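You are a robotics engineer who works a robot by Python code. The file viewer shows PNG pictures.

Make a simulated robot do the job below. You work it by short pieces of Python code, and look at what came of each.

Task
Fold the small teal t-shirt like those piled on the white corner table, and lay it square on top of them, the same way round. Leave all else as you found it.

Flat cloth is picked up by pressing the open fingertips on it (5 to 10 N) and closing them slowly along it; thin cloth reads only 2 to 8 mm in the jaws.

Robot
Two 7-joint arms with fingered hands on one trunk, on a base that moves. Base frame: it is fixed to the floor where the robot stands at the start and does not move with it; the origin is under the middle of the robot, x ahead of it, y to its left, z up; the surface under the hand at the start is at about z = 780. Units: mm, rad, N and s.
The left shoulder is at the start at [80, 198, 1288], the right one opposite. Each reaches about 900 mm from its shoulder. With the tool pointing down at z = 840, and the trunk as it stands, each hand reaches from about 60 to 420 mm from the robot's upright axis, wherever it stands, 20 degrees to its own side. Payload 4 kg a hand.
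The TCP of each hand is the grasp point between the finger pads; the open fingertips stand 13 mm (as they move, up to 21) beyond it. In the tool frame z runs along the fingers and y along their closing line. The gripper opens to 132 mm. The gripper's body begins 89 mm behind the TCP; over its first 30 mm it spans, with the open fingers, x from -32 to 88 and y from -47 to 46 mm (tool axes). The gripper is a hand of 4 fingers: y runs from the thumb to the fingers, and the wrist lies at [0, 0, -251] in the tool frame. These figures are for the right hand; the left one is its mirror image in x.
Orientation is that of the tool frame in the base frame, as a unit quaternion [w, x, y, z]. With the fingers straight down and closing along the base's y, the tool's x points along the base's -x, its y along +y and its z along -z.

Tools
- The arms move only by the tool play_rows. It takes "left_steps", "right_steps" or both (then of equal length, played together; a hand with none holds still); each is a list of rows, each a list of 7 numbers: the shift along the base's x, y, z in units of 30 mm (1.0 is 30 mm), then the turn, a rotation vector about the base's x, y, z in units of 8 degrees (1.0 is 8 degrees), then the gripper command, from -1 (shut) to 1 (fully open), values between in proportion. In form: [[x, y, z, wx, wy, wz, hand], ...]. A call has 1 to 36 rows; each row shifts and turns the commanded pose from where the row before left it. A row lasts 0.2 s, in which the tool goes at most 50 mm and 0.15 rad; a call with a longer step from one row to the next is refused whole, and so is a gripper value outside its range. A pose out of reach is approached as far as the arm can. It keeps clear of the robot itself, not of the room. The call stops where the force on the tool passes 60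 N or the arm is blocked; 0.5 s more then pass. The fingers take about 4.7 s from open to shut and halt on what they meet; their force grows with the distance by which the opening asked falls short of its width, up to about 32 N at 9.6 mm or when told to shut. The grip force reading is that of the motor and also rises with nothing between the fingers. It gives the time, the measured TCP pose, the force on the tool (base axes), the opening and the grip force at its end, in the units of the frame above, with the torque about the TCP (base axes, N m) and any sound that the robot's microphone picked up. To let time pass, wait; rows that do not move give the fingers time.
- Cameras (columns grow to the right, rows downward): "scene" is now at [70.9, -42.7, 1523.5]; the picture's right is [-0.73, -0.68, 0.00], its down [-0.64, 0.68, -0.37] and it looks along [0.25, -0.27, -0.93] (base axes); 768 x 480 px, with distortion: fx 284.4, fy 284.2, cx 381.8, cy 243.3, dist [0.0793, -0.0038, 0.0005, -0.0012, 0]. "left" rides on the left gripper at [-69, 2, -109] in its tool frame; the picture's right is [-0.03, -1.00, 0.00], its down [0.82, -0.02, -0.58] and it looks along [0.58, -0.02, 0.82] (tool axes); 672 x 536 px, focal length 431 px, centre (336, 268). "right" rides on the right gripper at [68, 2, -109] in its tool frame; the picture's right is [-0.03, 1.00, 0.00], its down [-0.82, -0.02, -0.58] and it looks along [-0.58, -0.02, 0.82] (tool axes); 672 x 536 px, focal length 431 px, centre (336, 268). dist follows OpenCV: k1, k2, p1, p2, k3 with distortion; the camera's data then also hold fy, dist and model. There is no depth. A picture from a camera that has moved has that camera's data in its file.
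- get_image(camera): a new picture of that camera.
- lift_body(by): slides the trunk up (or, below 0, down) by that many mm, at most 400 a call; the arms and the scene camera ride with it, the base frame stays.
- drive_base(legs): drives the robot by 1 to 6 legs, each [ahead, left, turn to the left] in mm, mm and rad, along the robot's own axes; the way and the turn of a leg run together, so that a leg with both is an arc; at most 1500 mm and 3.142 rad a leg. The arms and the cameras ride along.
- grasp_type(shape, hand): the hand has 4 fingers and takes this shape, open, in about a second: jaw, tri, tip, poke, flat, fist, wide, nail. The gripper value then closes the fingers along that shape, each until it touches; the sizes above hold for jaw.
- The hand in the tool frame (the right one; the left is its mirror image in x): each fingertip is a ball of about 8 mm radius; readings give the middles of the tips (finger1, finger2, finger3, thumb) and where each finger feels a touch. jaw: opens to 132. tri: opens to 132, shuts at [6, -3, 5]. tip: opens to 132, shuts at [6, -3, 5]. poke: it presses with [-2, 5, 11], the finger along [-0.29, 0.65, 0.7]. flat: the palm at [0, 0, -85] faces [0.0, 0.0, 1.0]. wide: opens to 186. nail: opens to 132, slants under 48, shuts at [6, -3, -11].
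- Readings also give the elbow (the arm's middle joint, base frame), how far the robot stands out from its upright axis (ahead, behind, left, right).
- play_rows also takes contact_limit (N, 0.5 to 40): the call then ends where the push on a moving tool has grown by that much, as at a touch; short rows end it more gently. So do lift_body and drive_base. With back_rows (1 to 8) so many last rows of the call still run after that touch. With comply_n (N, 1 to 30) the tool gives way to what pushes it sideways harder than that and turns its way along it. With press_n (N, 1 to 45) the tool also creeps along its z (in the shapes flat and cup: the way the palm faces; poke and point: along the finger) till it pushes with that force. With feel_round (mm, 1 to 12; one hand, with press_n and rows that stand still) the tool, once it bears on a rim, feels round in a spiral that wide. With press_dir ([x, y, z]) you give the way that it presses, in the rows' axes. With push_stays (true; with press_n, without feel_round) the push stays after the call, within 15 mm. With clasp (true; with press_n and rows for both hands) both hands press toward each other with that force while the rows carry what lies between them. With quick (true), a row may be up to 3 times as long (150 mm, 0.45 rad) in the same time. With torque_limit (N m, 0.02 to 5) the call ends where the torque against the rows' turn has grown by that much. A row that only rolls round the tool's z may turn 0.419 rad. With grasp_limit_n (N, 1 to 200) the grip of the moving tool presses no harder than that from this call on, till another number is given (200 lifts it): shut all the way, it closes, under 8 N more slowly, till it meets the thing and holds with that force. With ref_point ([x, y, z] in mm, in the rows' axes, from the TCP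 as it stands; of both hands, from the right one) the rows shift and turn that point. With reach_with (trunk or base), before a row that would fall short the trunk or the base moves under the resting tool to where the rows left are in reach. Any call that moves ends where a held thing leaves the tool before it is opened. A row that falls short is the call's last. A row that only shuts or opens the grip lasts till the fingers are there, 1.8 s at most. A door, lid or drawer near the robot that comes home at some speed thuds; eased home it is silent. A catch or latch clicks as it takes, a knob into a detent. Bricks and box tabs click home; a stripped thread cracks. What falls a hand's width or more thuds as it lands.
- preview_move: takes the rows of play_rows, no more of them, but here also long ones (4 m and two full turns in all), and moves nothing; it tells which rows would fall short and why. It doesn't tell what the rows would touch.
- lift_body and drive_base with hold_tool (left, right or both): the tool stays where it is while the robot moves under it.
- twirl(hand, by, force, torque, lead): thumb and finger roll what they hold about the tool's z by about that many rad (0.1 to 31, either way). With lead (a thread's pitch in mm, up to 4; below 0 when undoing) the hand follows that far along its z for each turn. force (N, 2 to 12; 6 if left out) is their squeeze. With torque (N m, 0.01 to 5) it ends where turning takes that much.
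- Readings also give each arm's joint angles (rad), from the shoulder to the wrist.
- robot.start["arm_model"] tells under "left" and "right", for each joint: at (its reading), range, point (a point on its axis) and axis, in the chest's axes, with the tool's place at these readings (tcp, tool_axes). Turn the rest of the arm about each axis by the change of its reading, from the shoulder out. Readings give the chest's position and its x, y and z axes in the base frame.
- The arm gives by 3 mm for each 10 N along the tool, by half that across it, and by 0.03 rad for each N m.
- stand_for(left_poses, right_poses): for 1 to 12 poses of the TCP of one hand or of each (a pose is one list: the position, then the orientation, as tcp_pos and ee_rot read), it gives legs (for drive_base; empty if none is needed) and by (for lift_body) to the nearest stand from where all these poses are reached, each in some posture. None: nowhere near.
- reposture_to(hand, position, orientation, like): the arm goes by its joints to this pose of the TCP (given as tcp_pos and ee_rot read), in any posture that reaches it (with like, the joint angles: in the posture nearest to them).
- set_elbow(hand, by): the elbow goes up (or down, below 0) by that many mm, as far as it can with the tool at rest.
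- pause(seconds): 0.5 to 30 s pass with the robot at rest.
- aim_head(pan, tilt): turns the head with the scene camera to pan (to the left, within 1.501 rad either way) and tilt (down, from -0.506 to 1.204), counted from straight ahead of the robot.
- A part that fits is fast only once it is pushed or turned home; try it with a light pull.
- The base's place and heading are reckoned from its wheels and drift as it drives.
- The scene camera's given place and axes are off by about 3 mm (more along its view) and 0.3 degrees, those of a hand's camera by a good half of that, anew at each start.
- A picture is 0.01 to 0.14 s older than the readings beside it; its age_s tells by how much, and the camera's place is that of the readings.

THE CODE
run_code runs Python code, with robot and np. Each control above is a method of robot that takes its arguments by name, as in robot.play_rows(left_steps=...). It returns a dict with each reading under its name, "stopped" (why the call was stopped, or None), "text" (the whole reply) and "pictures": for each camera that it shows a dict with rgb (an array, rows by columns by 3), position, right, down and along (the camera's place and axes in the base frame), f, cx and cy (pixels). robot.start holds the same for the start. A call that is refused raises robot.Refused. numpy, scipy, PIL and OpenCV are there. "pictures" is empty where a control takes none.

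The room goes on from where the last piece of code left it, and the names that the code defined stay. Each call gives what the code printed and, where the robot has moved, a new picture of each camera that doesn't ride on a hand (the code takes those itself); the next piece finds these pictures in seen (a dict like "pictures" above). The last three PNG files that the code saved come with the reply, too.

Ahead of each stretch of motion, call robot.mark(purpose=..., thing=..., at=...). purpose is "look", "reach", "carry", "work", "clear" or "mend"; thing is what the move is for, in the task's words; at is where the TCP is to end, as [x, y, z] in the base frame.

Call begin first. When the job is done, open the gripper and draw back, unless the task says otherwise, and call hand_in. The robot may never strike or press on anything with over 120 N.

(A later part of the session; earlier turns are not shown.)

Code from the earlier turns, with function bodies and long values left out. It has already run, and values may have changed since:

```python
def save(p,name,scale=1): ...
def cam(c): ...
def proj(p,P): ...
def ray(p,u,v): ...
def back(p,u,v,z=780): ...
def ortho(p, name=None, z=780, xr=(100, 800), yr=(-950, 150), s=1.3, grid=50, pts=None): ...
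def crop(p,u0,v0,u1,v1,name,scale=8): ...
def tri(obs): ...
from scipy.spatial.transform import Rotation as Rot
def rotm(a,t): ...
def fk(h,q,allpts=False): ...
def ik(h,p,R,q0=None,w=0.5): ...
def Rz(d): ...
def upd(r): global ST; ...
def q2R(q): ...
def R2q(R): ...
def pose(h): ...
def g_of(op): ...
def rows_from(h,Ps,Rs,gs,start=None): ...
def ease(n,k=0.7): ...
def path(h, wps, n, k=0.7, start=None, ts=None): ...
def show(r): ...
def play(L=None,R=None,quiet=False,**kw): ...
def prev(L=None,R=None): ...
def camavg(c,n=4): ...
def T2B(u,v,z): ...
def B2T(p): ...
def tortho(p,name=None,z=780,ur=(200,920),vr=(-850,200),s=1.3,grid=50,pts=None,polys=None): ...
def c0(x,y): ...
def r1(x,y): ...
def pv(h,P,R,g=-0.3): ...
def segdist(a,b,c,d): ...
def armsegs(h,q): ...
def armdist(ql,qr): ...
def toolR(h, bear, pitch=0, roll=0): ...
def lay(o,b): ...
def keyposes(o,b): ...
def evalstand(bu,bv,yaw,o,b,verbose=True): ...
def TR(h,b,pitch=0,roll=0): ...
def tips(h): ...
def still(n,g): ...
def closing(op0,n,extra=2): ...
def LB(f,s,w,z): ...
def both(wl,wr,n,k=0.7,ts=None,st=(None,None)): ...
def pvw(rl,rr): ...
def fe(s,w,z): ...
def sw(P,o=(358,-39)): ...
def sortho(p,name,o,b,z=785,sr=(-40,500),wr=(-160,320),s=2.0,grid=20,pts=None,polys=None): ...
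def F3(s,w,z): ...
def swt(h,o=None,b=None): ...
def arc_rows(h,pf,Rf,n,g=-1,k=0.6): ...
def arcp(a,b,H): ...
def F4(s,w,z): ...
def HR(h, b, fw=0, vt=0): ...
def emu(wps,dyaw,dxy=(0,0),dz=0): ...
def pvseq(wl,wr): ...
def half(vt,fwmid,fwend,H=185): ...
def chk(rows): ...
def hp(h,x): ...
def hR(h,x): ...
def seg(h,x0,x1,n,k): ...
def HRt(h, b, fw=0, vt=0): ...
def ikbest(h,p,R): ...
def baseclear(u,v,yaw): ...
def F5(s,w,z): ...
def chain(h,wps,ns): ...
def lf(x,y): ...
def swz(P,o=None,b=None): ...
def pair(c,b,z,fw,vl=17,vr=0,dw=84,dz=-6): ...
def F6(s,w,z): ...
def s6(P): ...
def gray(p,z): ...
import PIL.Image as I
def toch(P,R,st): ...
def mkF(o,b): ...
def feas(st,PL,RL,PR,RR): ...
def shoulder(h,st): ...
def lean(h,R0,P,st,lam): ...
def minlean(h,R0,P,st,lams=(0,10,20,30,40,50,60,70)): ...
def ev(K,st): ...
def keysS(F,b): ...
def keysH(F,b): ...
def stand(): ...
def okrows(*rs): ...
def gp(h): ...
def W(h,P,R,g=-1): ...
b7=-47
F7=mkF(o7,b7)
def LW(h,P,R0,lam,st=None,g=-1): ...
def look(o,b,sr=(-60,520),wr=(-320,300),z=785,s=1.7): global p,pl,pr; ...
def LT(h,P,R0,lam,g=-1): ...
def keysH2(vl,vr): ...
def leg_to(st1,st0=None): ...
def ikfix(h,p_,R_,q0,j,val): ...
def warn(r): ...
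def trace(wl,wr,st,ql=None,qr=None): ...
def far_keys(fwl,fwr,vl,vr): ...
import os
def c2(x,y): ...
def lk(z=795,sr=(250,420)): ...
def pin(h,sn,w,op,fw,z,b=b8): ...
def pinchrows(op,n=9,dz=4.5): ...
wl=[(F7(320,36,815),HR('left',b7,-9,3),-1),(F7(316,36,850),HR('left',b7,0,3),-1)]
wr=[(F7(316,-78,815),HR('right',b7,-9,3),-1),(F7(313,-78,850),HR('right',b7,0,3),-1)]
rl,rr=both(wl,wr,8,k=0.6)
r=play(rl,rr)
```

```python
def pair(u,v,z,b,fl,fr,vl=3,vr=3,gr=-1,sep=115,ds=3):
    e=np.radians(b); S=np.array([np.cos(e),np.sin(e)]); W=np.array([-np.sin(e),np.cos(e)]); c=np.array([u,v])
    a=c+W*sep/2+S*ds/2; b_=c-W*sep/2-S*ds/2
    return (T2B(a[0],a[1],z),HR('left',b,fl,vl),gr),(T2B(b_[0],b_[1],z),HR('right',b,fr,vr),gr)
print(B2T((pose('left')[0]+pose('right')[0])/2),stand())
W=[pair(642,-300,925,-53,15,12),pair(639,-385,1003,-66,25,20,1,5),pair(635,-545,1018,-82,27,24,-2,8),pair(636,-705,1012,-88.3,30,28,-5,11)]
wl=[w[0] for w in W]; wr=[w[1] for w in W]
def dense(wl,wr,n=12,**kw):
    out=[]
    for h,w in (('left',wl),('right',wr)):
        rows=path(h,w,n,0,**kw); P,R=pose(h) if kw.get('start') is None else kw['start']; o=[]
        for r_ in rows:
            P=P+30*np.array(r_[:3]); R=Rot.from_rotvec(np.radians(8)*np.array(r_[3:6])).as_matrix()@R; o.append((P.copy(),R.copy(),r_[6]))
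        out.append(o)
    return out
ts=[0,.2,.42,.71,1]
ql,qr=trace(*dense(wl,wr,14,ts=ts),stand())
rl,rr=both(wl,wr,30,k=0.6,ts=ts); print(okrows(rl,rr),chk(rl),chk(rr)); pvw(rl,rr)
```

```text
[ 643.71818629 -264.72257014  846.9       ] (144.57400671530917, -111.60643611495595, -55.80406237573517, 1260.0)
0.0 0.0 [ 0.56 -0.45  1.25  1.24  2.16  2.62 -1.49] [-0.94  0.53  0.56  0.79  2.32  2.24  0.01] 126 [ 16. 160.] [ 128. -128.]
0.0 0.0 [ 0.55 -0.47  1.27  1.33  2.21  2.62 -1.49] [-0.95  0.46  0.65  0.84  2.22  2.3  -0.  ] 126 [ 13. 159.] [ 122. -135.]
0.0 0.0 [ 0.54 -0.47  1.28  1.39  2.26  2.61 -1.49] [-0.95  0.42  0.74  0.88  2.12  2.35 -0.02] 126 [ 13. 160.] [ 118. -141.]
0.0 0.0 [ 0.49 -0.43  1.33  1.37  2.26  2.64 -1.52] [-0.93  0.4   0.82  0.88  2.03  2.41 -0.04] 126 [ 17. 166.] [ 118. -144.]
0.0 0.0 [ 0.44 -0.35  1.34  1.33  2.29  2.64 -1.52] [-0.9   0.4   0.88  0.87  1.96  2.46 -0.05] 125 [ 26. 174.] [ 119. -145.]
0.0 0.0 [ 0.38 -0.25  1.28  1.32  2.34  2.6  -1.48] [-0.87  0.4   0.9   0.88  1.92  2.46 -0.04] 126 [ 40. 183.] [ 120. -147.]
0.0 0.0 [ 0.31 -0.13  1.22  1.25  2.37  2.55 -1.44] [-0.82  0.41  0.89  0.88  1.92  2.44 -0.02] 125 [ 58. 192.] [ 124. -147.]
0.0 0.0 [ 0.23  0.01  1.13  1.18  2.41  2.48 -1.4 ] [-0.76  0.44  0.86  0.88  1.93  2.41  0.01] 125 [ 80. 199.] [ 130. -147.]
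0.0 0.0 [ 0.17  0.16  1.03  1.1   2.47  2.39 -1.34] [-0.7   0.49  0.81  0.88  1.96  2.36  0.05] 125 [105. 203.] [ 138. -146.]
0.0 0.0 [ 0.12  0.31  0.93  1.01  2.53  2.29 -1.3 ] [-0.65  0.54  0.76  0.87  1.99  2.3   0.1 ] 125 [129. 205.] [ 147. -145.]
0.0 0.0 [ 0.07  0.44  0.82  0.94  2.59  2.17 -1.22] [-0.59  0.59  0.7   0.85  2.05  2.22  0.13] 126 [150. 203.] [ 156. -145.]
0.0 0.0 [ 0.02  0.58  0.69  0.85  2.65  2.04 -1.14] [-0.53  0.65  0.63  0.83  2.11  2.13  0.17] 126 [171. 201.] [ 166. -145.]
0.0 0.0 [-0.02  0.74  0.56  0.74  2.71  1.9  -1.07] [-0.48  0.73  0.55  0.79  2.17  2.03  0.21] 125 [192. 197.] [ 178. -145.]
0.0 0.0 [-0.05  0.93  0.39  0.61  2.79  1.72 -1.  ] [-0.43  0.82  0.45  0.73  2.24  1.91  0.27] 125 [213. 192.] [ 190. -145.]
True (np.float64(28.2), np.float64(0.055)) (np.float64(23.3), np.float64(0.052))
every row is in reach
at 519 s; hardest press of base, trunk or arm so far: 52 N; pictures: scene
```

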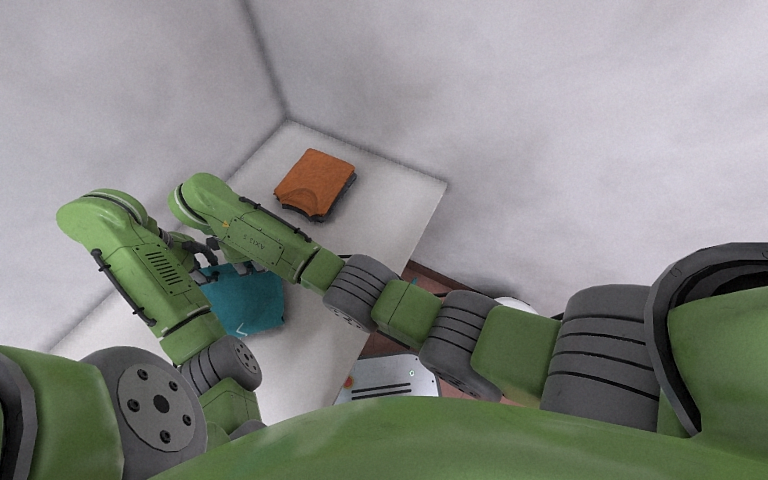

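```python
W2=[pair(635,-695,975,-88.3,28,26,-4,10),pair(633,-620,905,-88.3,18,16,0,6),pair(631,-536,836,-88.3,5,5,3,3),pair(630,-470,836,-88.3,0,0,3,3)]
trace([w[0] for w in W2],[w[1] for w in W2],stand(),ql,qr)
rl,rr=both(wl[:2],wr[:2],15,k=0.6,ts=[0,.47,1]); print(okrows(rl,rr),chk(rl),chk(rr))
r=play(rl,rr); warn(r)
pr=camavg('right',2); pl=camavg('left',2)
I.fromarray(np.hstack([pl['rgb'],pr['rgb']]).astype(np.uint8)).save('hands.png')
p=camavg('scene',6); I.fromarray(p['rgb'][100:380,100:450].astype(np.uint8)).resize((1050,840),I.LANCZOS).save('sc.png'); print(stand())
```

```text
0.0 0.0 [-0.04  0.9   0.37  0.61  2.8   1.7  -1.01] [-0.44  0.8   0.41  0.73  2.27  1.87  0.32] 125 [209. 193.] [ 187. -146.]
0.0 0.0 [ 0.02  0.71  0.47  0.64  2.71  1.89 -1.17] [-0.5   0.74  0.39  0.71  2.31  1.97  0.38] 122 [188. 200.] [ 178. -142.]
0.0 0.0 [ 0.06  0.59  0.53  0.58  2.55  2.05 -1.31] [-0.57  0.72  0.32  0.68  2.43  1.99  0.47] 113 [172. 205.] [ 171. -137.]
0.0 0.0 [ 0.11  0.36  0.78  0.62  2.38  2.24 -1.48] [-0.64  0.61  0.4   0.75  2.43  2.12  0.48] 107 [137. 205.] [ 155. -139.]
True (np.float64(19.1), np.float64(0.052)) (np.float64(16.8), np.float64(0.043))
stopped: None clock 522.3
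left [ 572.5 -533.6 1003.3] [ 0.008 -0.073  0.973 -0.219] F [0.3, 0.7, 0.4] open 10.2 gf 32.0 q [0.391, -0.274, 1.29, 1.347, 2.342, 2.604, -1.482]
right [ 457.7 -547.5 1002.7] [ 0.054 -0.079  0.981 -0.169] F [-0.6, 0.5, -1.9] open 9.9 gf 32.0 q [-0.878, 0.389, 0.901, 0.894, 1.897, 2.48, -0.052]
[]
(144.57400671530917, -111.60643611495595, -55.80406237573517, 1260.0)
at 523 s; hardest press of base, trunk or arm so far: 52 N; pictures: scene, hands.png, sc.png
```

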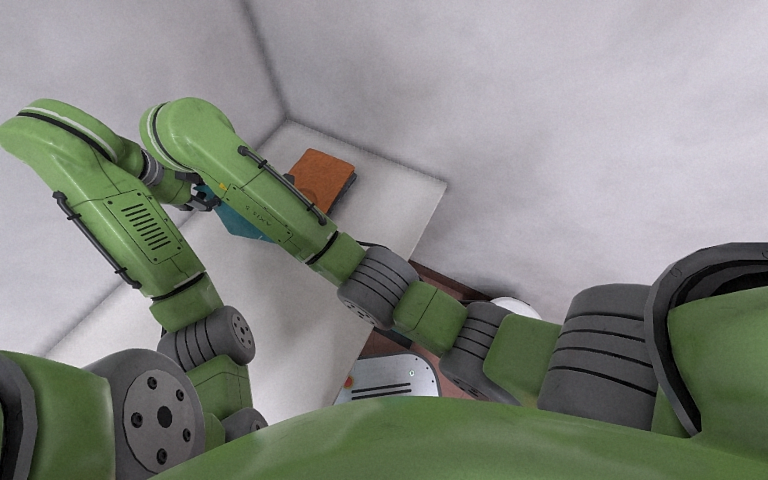

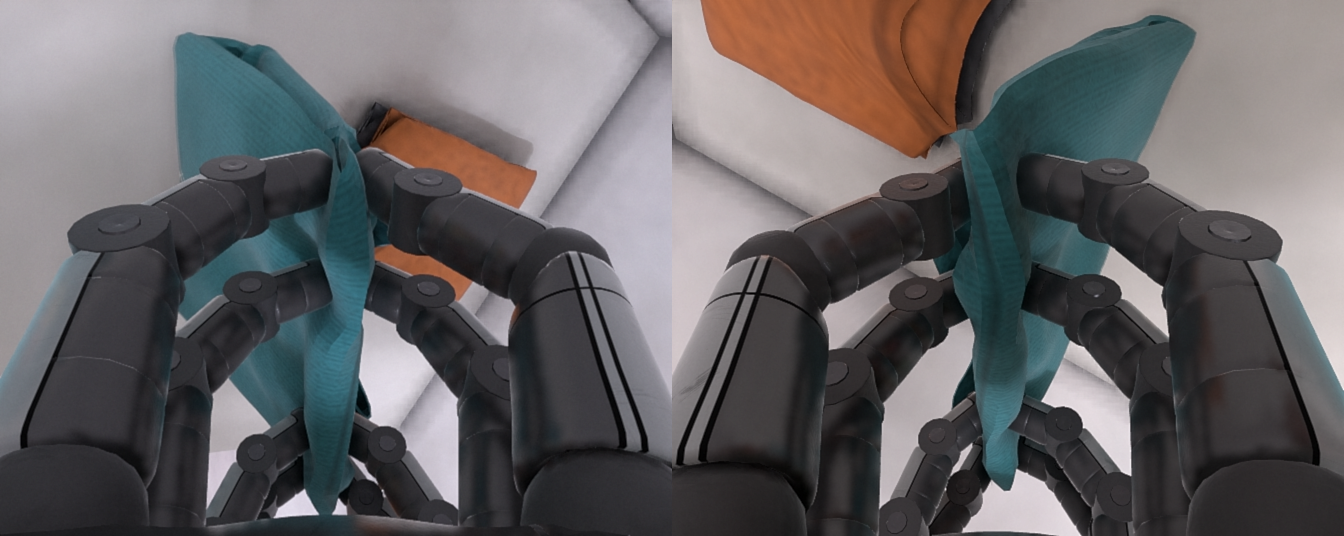

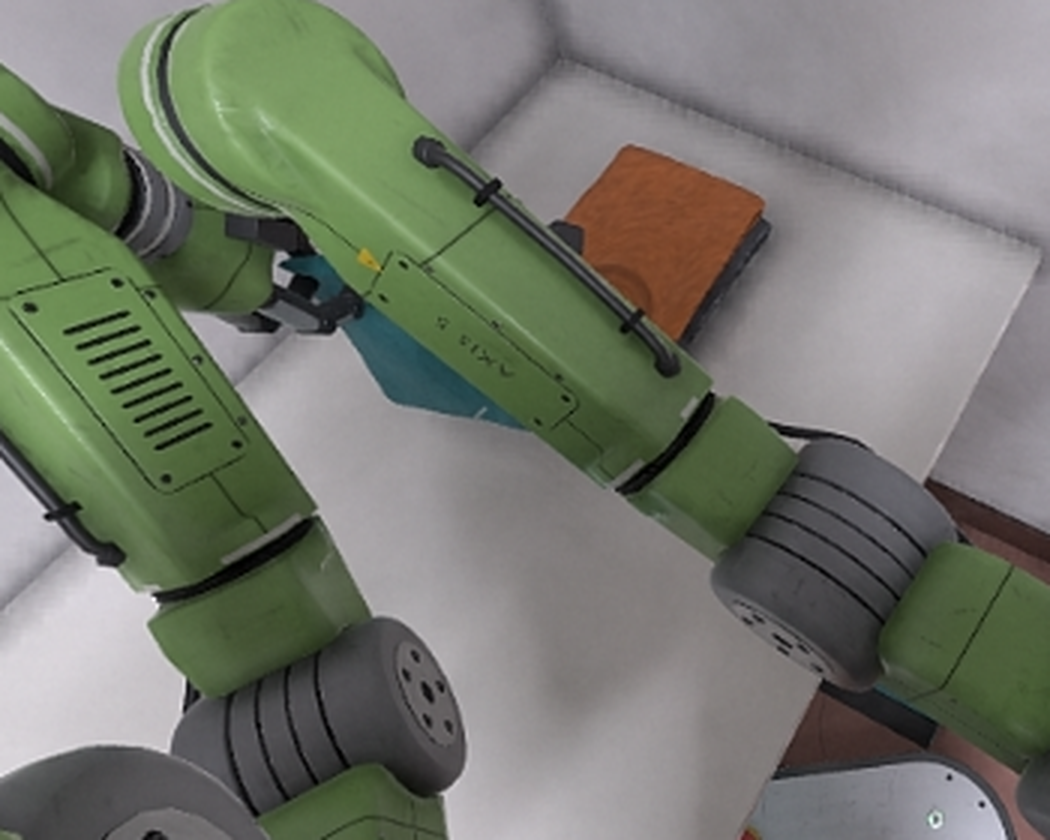

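```python
X,e=tri([(pl,178,38),(p,229.3,232.7)]); print('hang L',np.round(B2T(X)),e)
c=B2T((pose('left')[0]+pose('right')[0])/2); print(c, B2T(pose('left')[0]),B2T(pose('right')[0]))
for z in (820,830,840): print(z,np.round(B2T(back(pr,523,32,z))),np.round(B2T(back(pl,178,38,z))))
X,e=tri([(pl,536,172),(pr,37,52)]); print('pile far fold corner',np.round(B2T(X)),e)
X,e=tri([(pl,536,172),(pr,37,52),(p,100+628/3,100+146/3)]); print('with scene',np.round(B2T(X)),e)
a=tortho(pl,'a.png',z=812,ur=(500,780),vr=(-780,-440),s=2,grid=20); b=tortho(pr,'b.png',z=812,ur=(500,780),vr=(-780,-440),s=2,grid=20)
I.fromarray(np.hstack([np.array(I.open('a.png')),np.array(I.open('b.png'))])).save('ab.png'); os.remove('a.png'); os.remove('b.png')
```

```text
hang L [ 717. -339.  835.] [array([2.1, 1.1]), array([-0.3,  0.4])]
[ 639.48010341 -385.47050451 1003.        ] [ 693.01178153 -363.62051738 1003.3       ] [ 585.94842528 -407.32049164 1002.7       ]
820 [ 550. -377.  820.] [ 715. -340.  820.]
830 [ 548. -378.  830.] [ 716. -339.  830.]
840 [ 546. -378.  840.] [ 717. -337.  840.]
pile far fold corner [ 727. -702.  816.] [array([3.9, 0.9]), array([ 5.3, -0.7])]
with scene [ 726. -707.  810.] [array([1.6, 0.7]), array([ 5.8, -6.5]), array([-1.5, -1.4])]
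at 523 s; hardest press of base, trunk or arm so far: 52 N; pictures: ab.png
```

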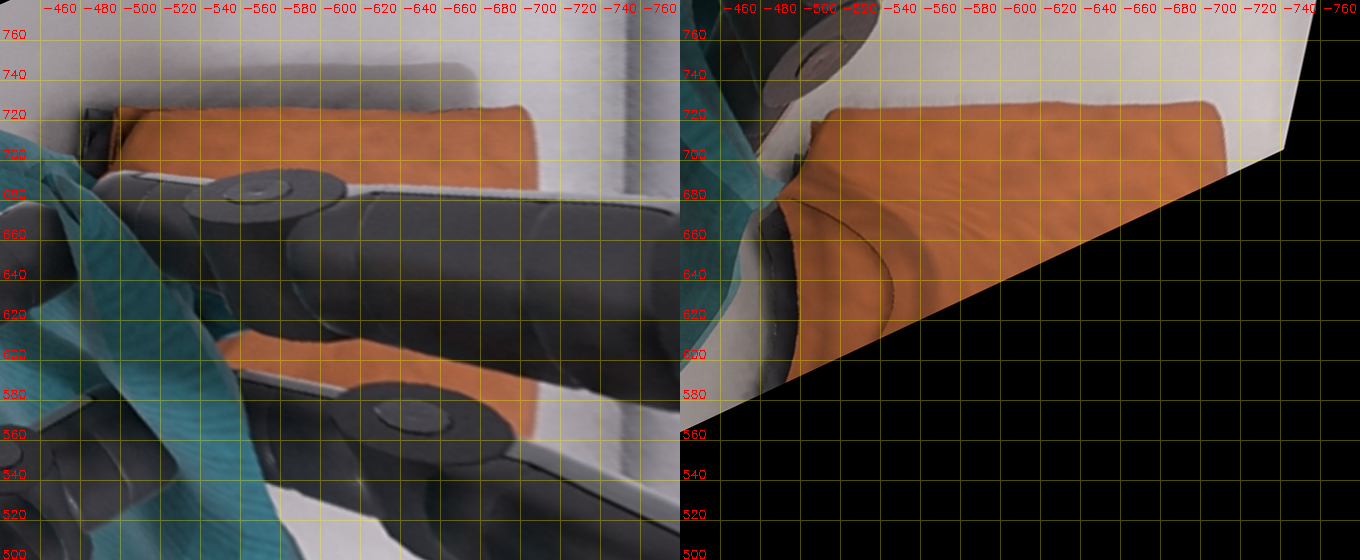

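```python
W=[pair(637,-545,1015,-82,27,24,-2,8),pair(638,-715,1006,-88.5,30,28,-5,11)]
wl=[w[0] for w in W]; wr=[w[1] for w in W]
rl,rr=both(wl,wr,20,k=0.8,ts=[0,.5,1]); print(okrows(rl,rr),chk(rl),chk(rr))
def lp(z=830,ur=(500,780),vr=(-780,-440)):
    global p,pl,pr
    pr=camavg('right',3); pl=camavg('left',3); p=camavg('scene',8)
    I.fromarray(np.hstack([pl['rgb'],pr['rgb']]).astype(np.uint8)).save('hands.png')
    ims=[]
    for q in (pl,pr):
        tortho(q,'a.png',z=z,ur=ur,vr=vr,s=2.2,grid=20); ims.append(np.array(I.open('a.png')))
    os.remove('a.png'); I.fromarray(np.hstack(ims)).save('ab.png')
    tortho(p,'so.png',z=z,ur=(480,800),vr=(-800,-420),s=2.6,grid=20)
    for h in ('left','right'): print(h,np.round(B2T(pose(h)[0])),np.round(tips(h)).tolist())
if pvw(rl,rr):
    r=play(rl,rr); warn(r); lp(z=814)
```

```text
True (np.float64(25.5), np.float64(0.038)) (np.float64(22.5), np.float64(0.039))
every row is in reach
stopped: None clock 527.7
left [ 482.3 -873.4 1006. ] [ 0.011  0.105  0.96  -0.258] F [-1.0, 0.9, 0.7] open 10.2 gf 32.2 q [-0.056, 0.97, 0.347, 0.597, 2.794, 1.696, -0.991]
right [ 371.4 -842.7 1005.9] [ 0.066  0.09   0.961 -0.251] F [-1.3, -0.3, -1.4] open 9.5 gf 32.1 q [-0.421, 0.833, 0.415, 0.764, 2.253, 1.894, 0.267]
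[]
left [ 696. -715. 1006.] [[713.0, -709.0, 1003.0], [678.0, -712.0, 1000.0], [678.0, -727.0, 1007.0], [715.0, -724.0, 1009.0]]
right [ 581. -715. 1006.] [[564.0, -711.0, 997.0], [599.0, -708.0, 1002.0], [600.0, -722.0, 1010.0], [565.0, -725.0, 1005.0]]
at 528 s; hardest press of base, trunk or arm so far: 52 N; pictures: scene, hands.png, ab.png, so.png
```

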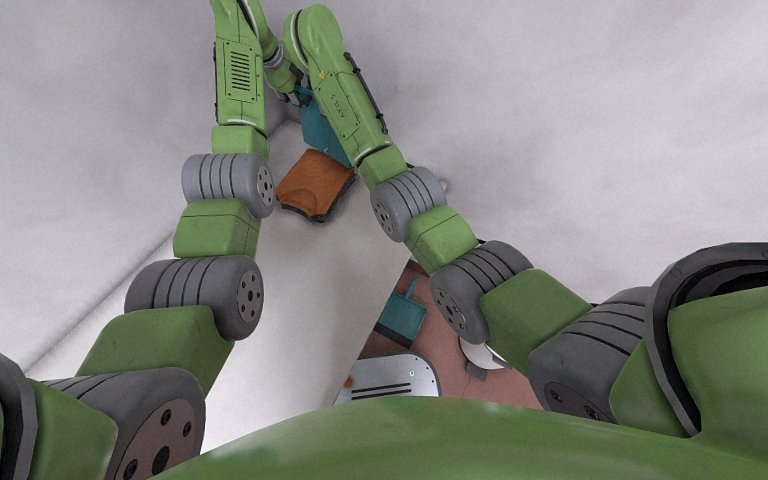

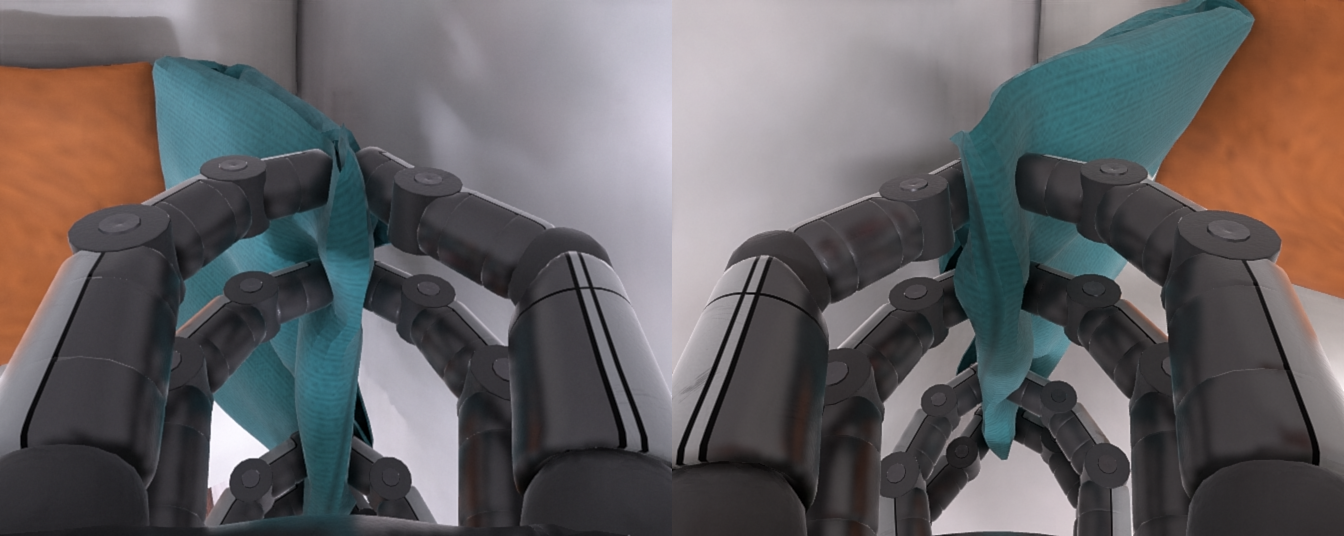

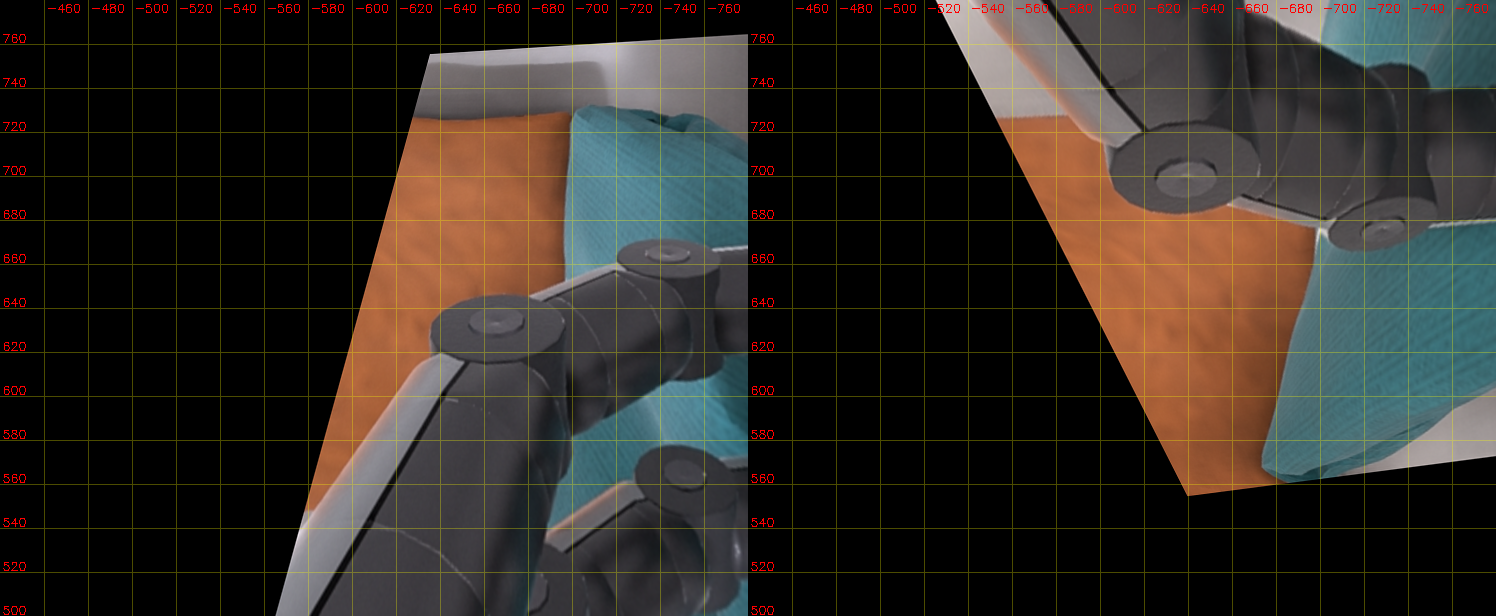

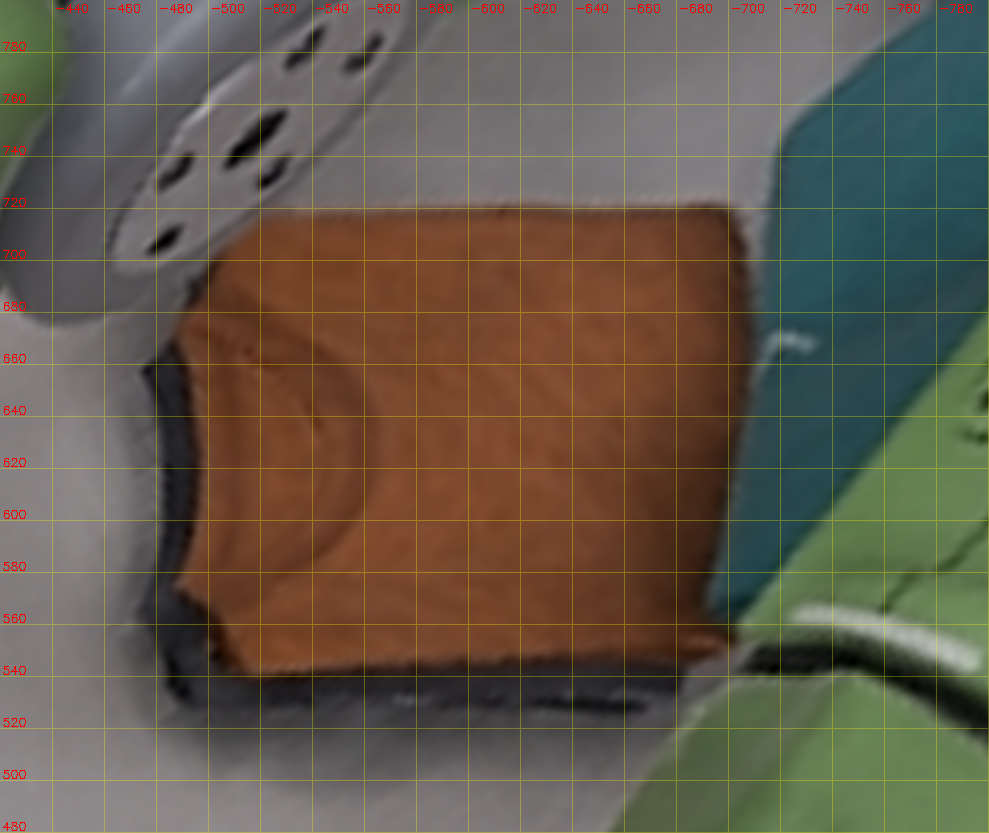

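```python
def pr2(vl_,vr_,z,fl,fr,tl,tr,bl=-88.5,br=-88.5,u=638,gr=-1,sep=115):
    return (T2B(u+sep/2,vl_,z),HR('left',bl,fl,tl),gr),(T2B(u-sep/2,vr_,z),HR('right',br,fr,tr),gr)
W=[pr2(-722,-747,992,30,29,-5,11,-84,-82,sep=113),pr2(-694,-710,963,29,28,-4,10,-85,-84,sep=114),pr2(-625,-631,921,25,24,-1,8,-88,-87),pr2(-573,-573,880,20,20,1,6),pr2(-544,-541,848,15,15,3,5)]
wl=[w[0] for w in W]; wr=[w[1] for w in W]
ts=[0,.2,.37,.62,.83,1]
trace(wl,wr,stand())
rl,rr=both(wl,wr,28,k=0.5,ts=ts); print(okrows(rl,rr),chk(rl),chk(rr)); pvw(rl,rr)
```

```text
0.0 0.0 [-0.08  1.01  0.27  0.57  2.79  1.59 -0.86] [-0.36  0.92  0.31  0.69  2.4   1.72  0.21] 128 [220. 188.] [ 203. -150.]
0.0 0.0 [-0.04  0.86  0.35  0.66  2.8   1.66 -0.94] [-0.41  0.81  0.35  0.76  2.33  1.78  0.28] 126 [205. 193.] [ 189. -147.]
0.0 0.0 [ 0.04  0.62  0.49  0.79  2.78  1.86 -1.15] [-0.53  0.67  0.4   0.83  2.23  1.92  0.38] 128 [176. 202.] [ 169. -144.]
0.0 0.0 [ 0.09  0.5   0.55  0.83  2.73  1.96 -1.26] [-0.61  0.63  0.39  0.84  2.22  1.97  0.47] 116 [158. 206.] [ 159. -140.]
0.0 0.0 [ 0.11  0.48  0.54  0.79  2.68  2.   -1.32] [-0.63  0.63  0.34  0.81  2.29  1.96  0.52] 114 [156. 207.] [ 158. -138.]
True (np.float64(15.7), np.float64(0.021)) (np.float64(17.2), np.float64(0.02))
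every row is in reach
at 528 s; hardest press of base, trunk or arm so far: 52 N; pictures: scene
```

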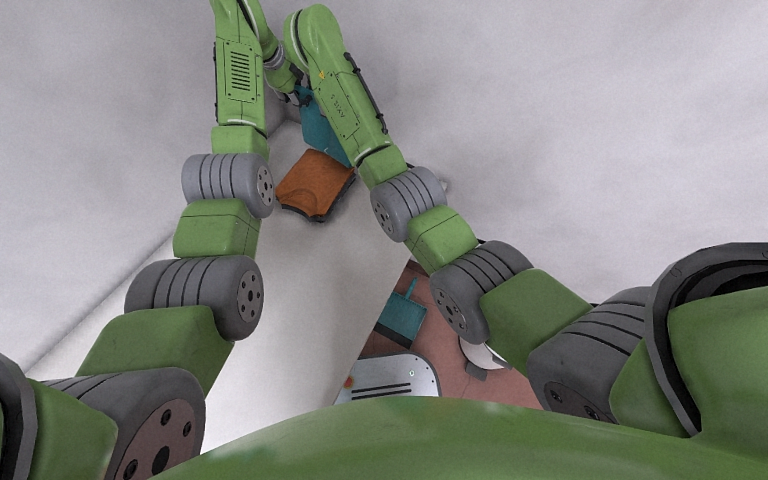

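```python
rl,rr=both(wl[:3],wr[:3],18,k=0.5,ts=[0,.32,.6,1]); print(okrows(rl,rr))
r=play(rl,rr); warn(r); lp(z=820)
```

```text
True
stopped: None clock 531.8
left [ 506.5 -786.   920.6] [-0.015  0.11   0.97  -0.215] F [-0.8, -0.5, 0.0] open 10.2 gf 31.9 q [0.037, 0.59, 0.52, 0.817, 2.763, 1.876, -1.154]
right [ 393.4 -762.2  920.9] [ 0.043  0.09   0.971 -0.215] F [-0.8, -1.1, -1.1] open 9.5 gf 32.3 q [-0.536, 0.654, 0.421, 0.848, 2.213, 1.937, 0.365]
[]
left [ 696. -624.  921.] [[714.0, -619.0, 917.0], [678.0, -621.0, 916.0], [678.0, -636.0, 922.0], [715.0, -634.0, 922.0]]
right [ 581. -631.  921.] [[563.0, -627.0, 913.0], [599.0, -624.0, 917.0], [599.0, -638.0, 924.0], [564.0, -642.0, 920.0]]
at 532 s; hardest press of base, trunk or arm so far: 52 N; pictures: scene, hands.png, ab.png, so.png
```

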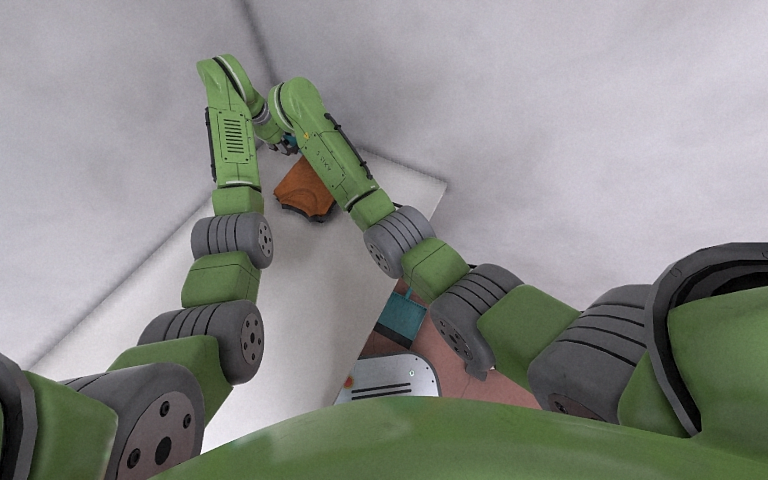

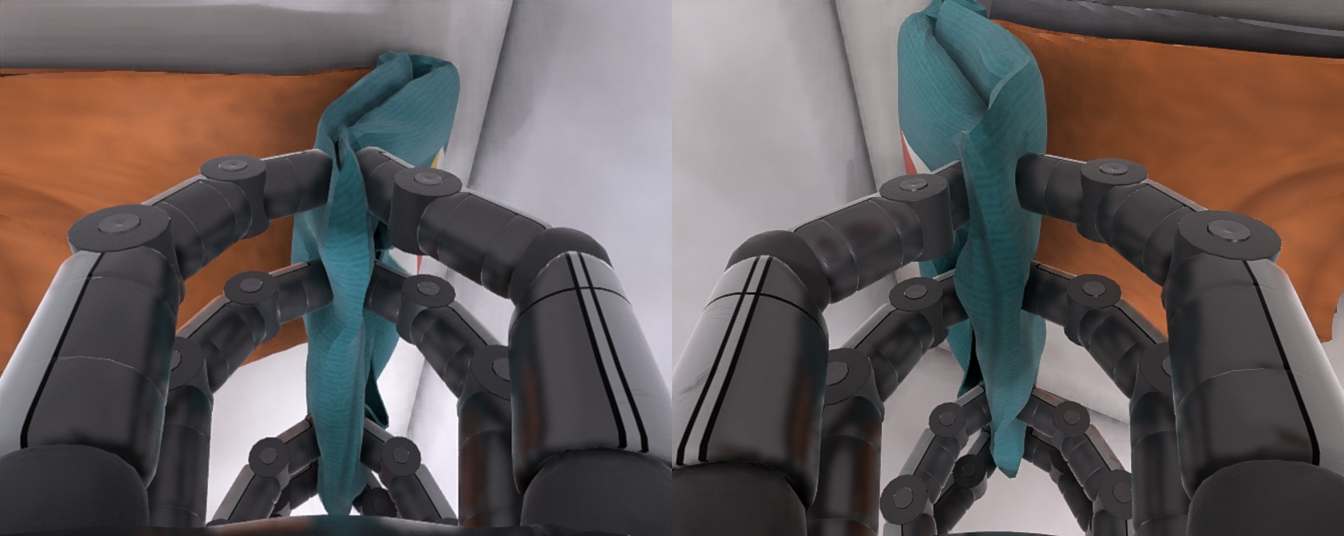

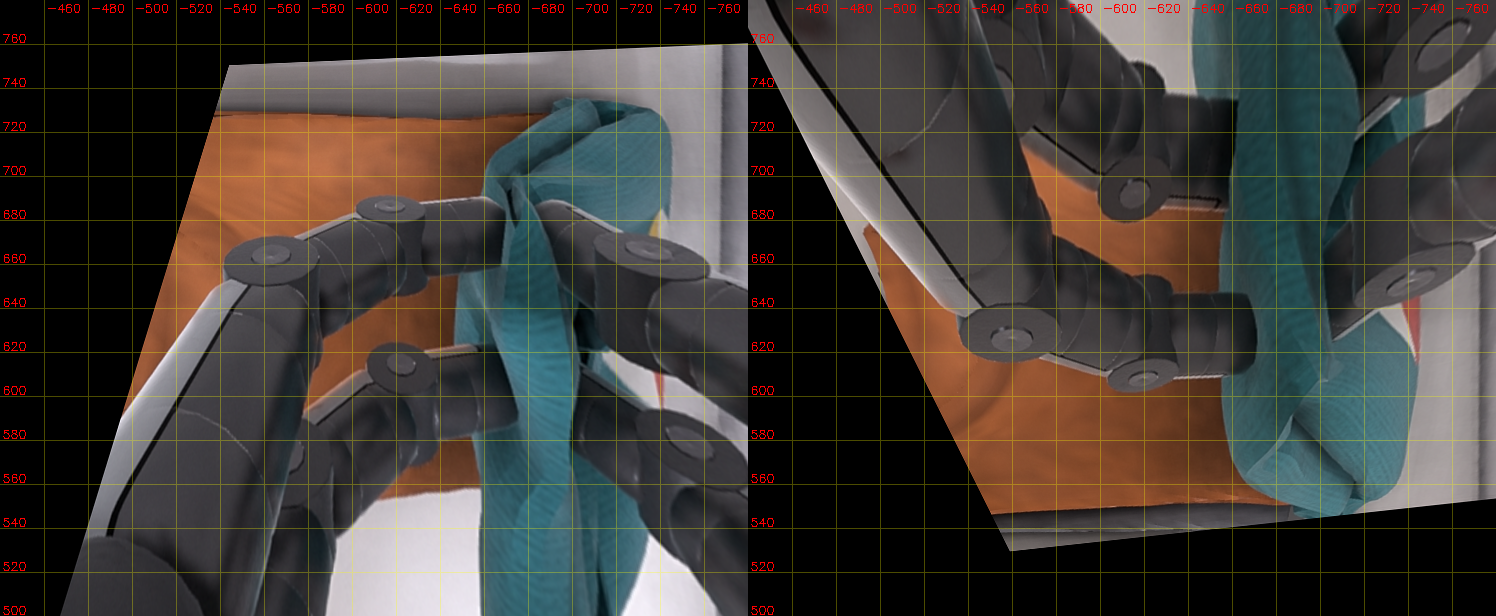

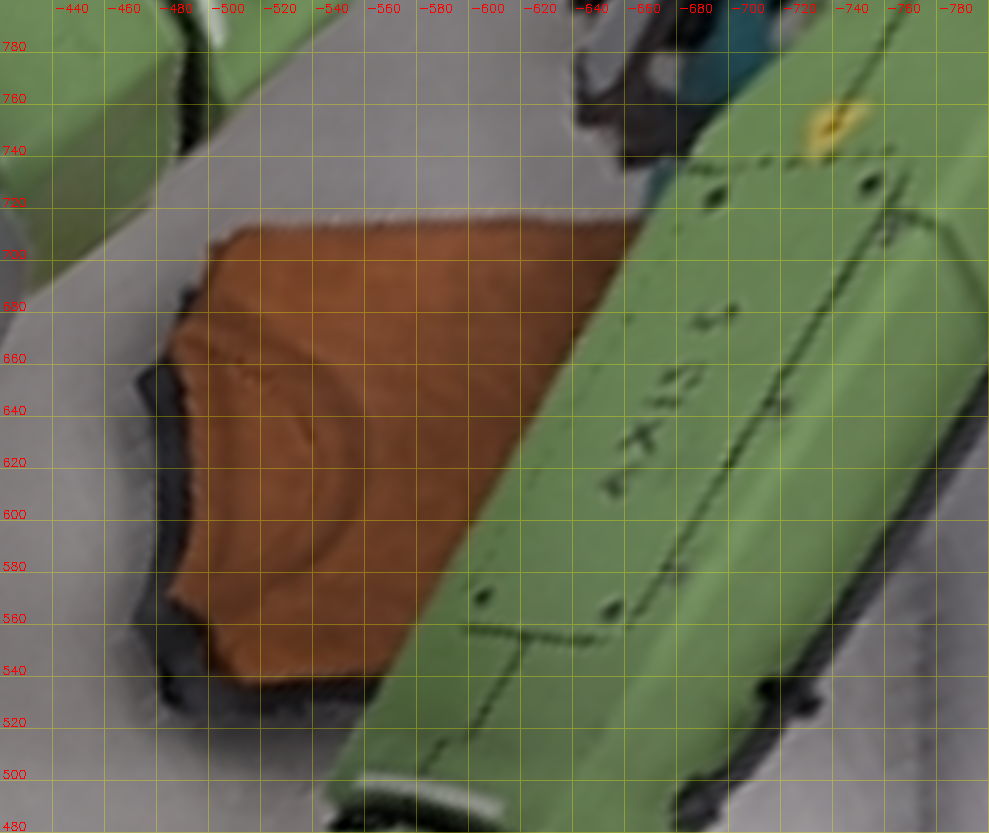

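```python
rl,rr=both(wl[3:],wr[3:],13,k=0.5,ts=[0,.58,1]); print(okrows(rl,rr))
r=play(rl,rr); warn(r); lp(z=830)
```

```text
True
stopped: None clock 534.8
left [ 526.7 -707.8  849. ] [-0.044  0.123  0.983 -0.129] F [-1.1, -2.3, 1.7] open 10.2 gf 32.0 q [0.113, 0.45, 0.562, 0.813, 2.677, 2.025, -1.332]
right [ 417.5 -674.2  848.6] [ 0.03   0.115  0.984 -0.133] F [-0.4, -1.0, 2.0] open 9.5 gf 31.8 q [-0.634, 0.604, 0.363, 0.84, 2.281, 1.984, 0.513]
[]
left [ 695. -544.  849.] [[712.0, -538.0, 845.0], [677.0, -539.0, 846.0], [677.0, -555.0, 848.0], [713.0, -554.0, 847.0]]
right [ 581. -540.  849.] [[563.0, -533.0, 843.0], [598.0, -532.0, 845.0], [599.0, -548.0, 850.0], [564.0, -550.0, 846.0]]
at 536 s; hardest press of base, trunk or arm so far: 52 N; pictures: scene, hands.png, ab.png, so.png
```

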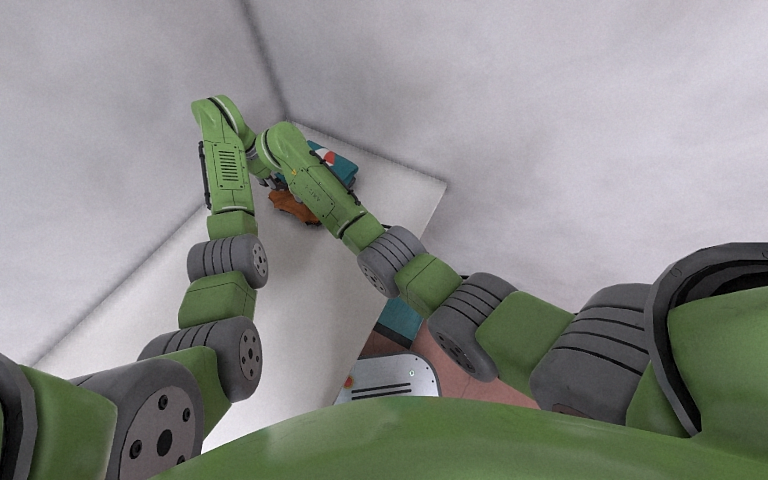

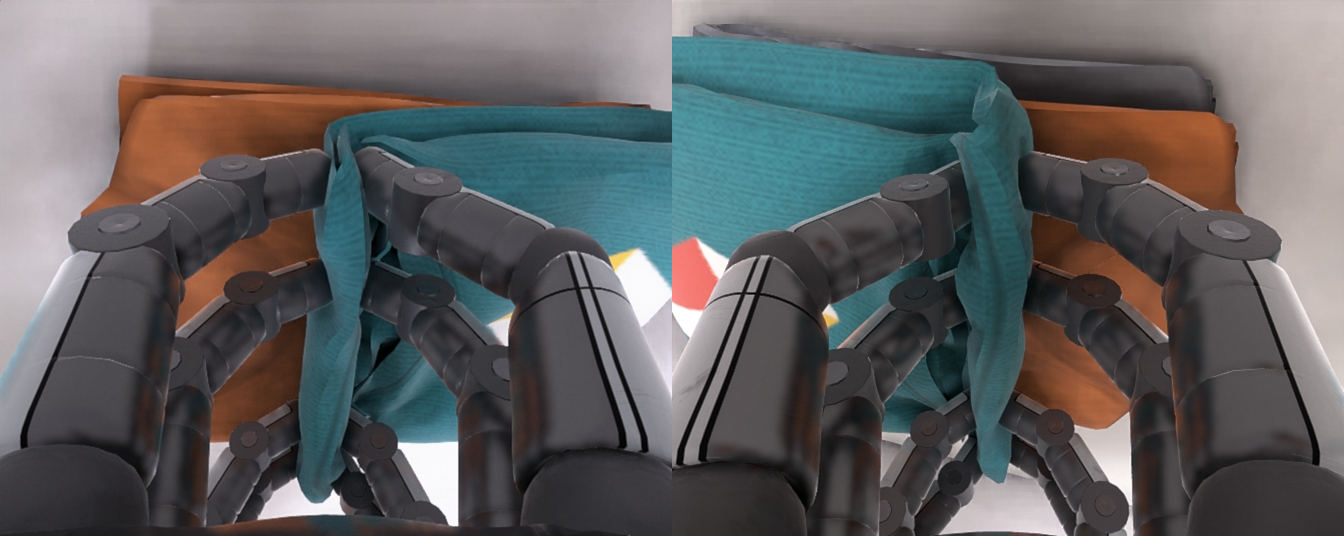

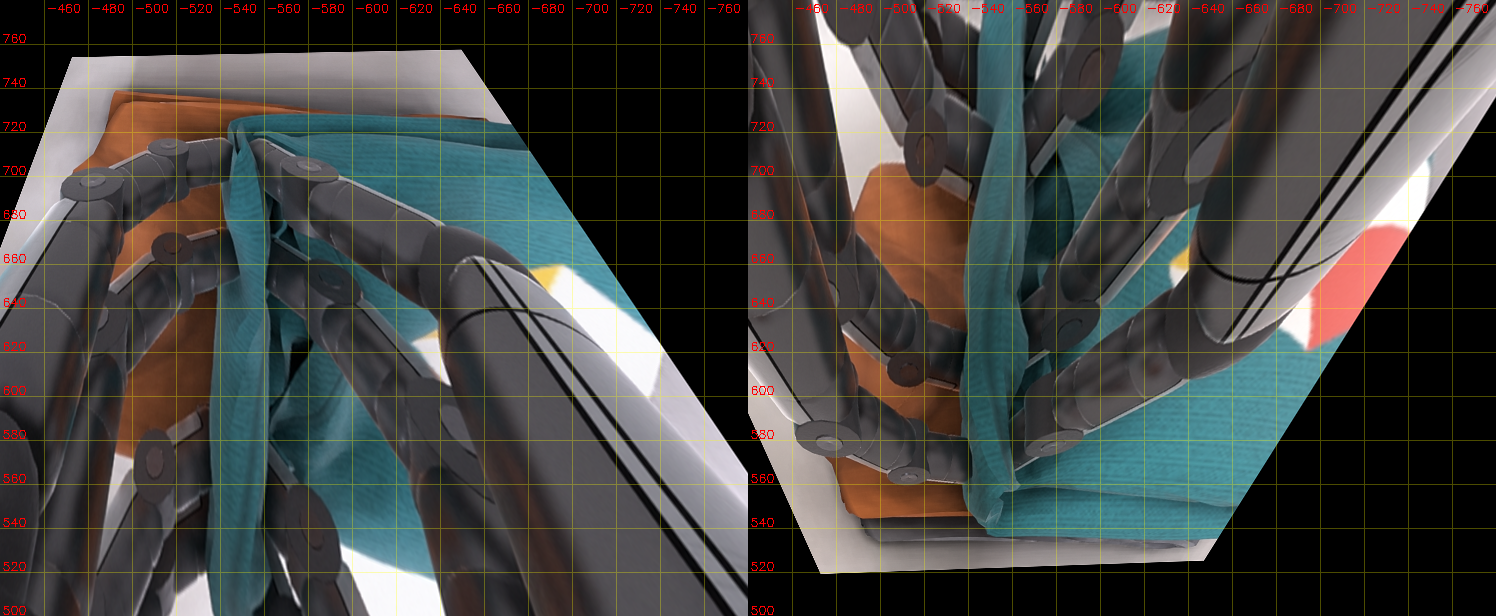

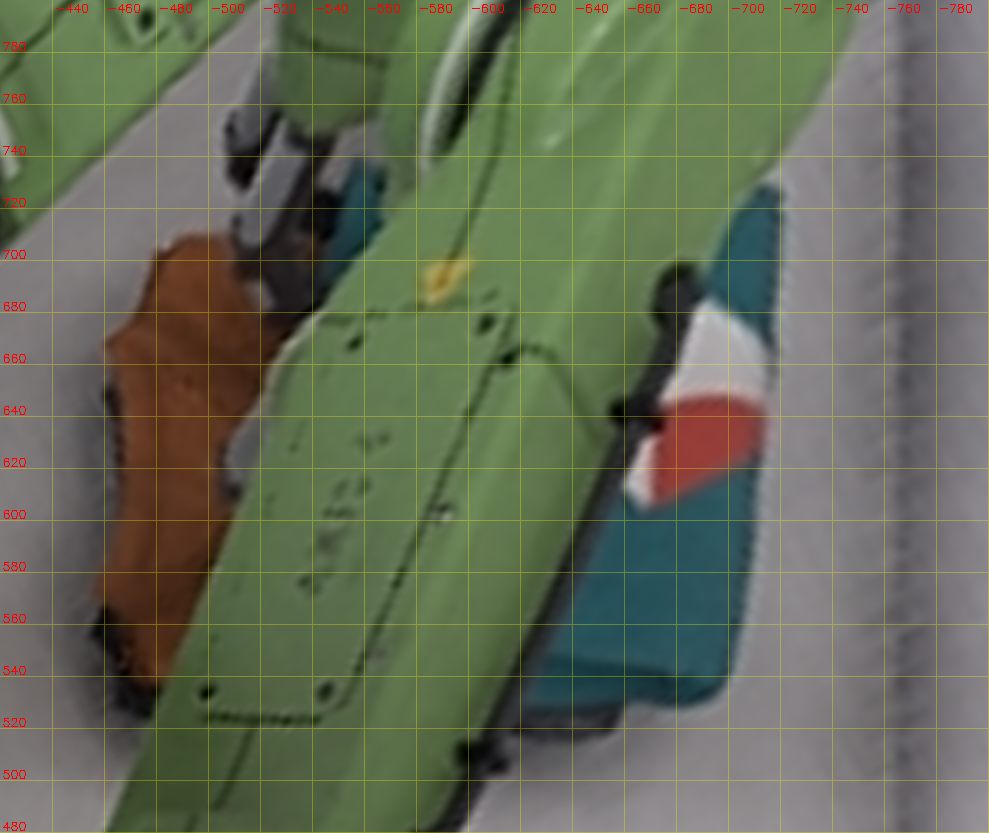

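```python
tortho(p,'so814.png',z=814,ur=(480,800),vr=(-800,-420),s=2.6,grid=20)
ims=[]
for q in (pl,pr):
    tortho(q,'a.png',z=812,ur=(500,780),vr=(-720,-420),s=2.5,grid=20); ims.append(np.array(I.open('a.png')))
os.remove('a.png'); I.fromarray(np.hstack(ims)).save('ab.png')
I.fromarray(p['rgb'][110:250,240:400].astype(np.uint8)).resize((1120,980),I.LANCZOS).save('sc.png'); print(stand())
```

```text
(144.57400671530917, -111.60643611495595, -55.80406237573517, 1260.1)
at 536 s; hardest press of base, trunk or arm so far: 52 N; pictures: so814.png, ab.png, sc.png
```

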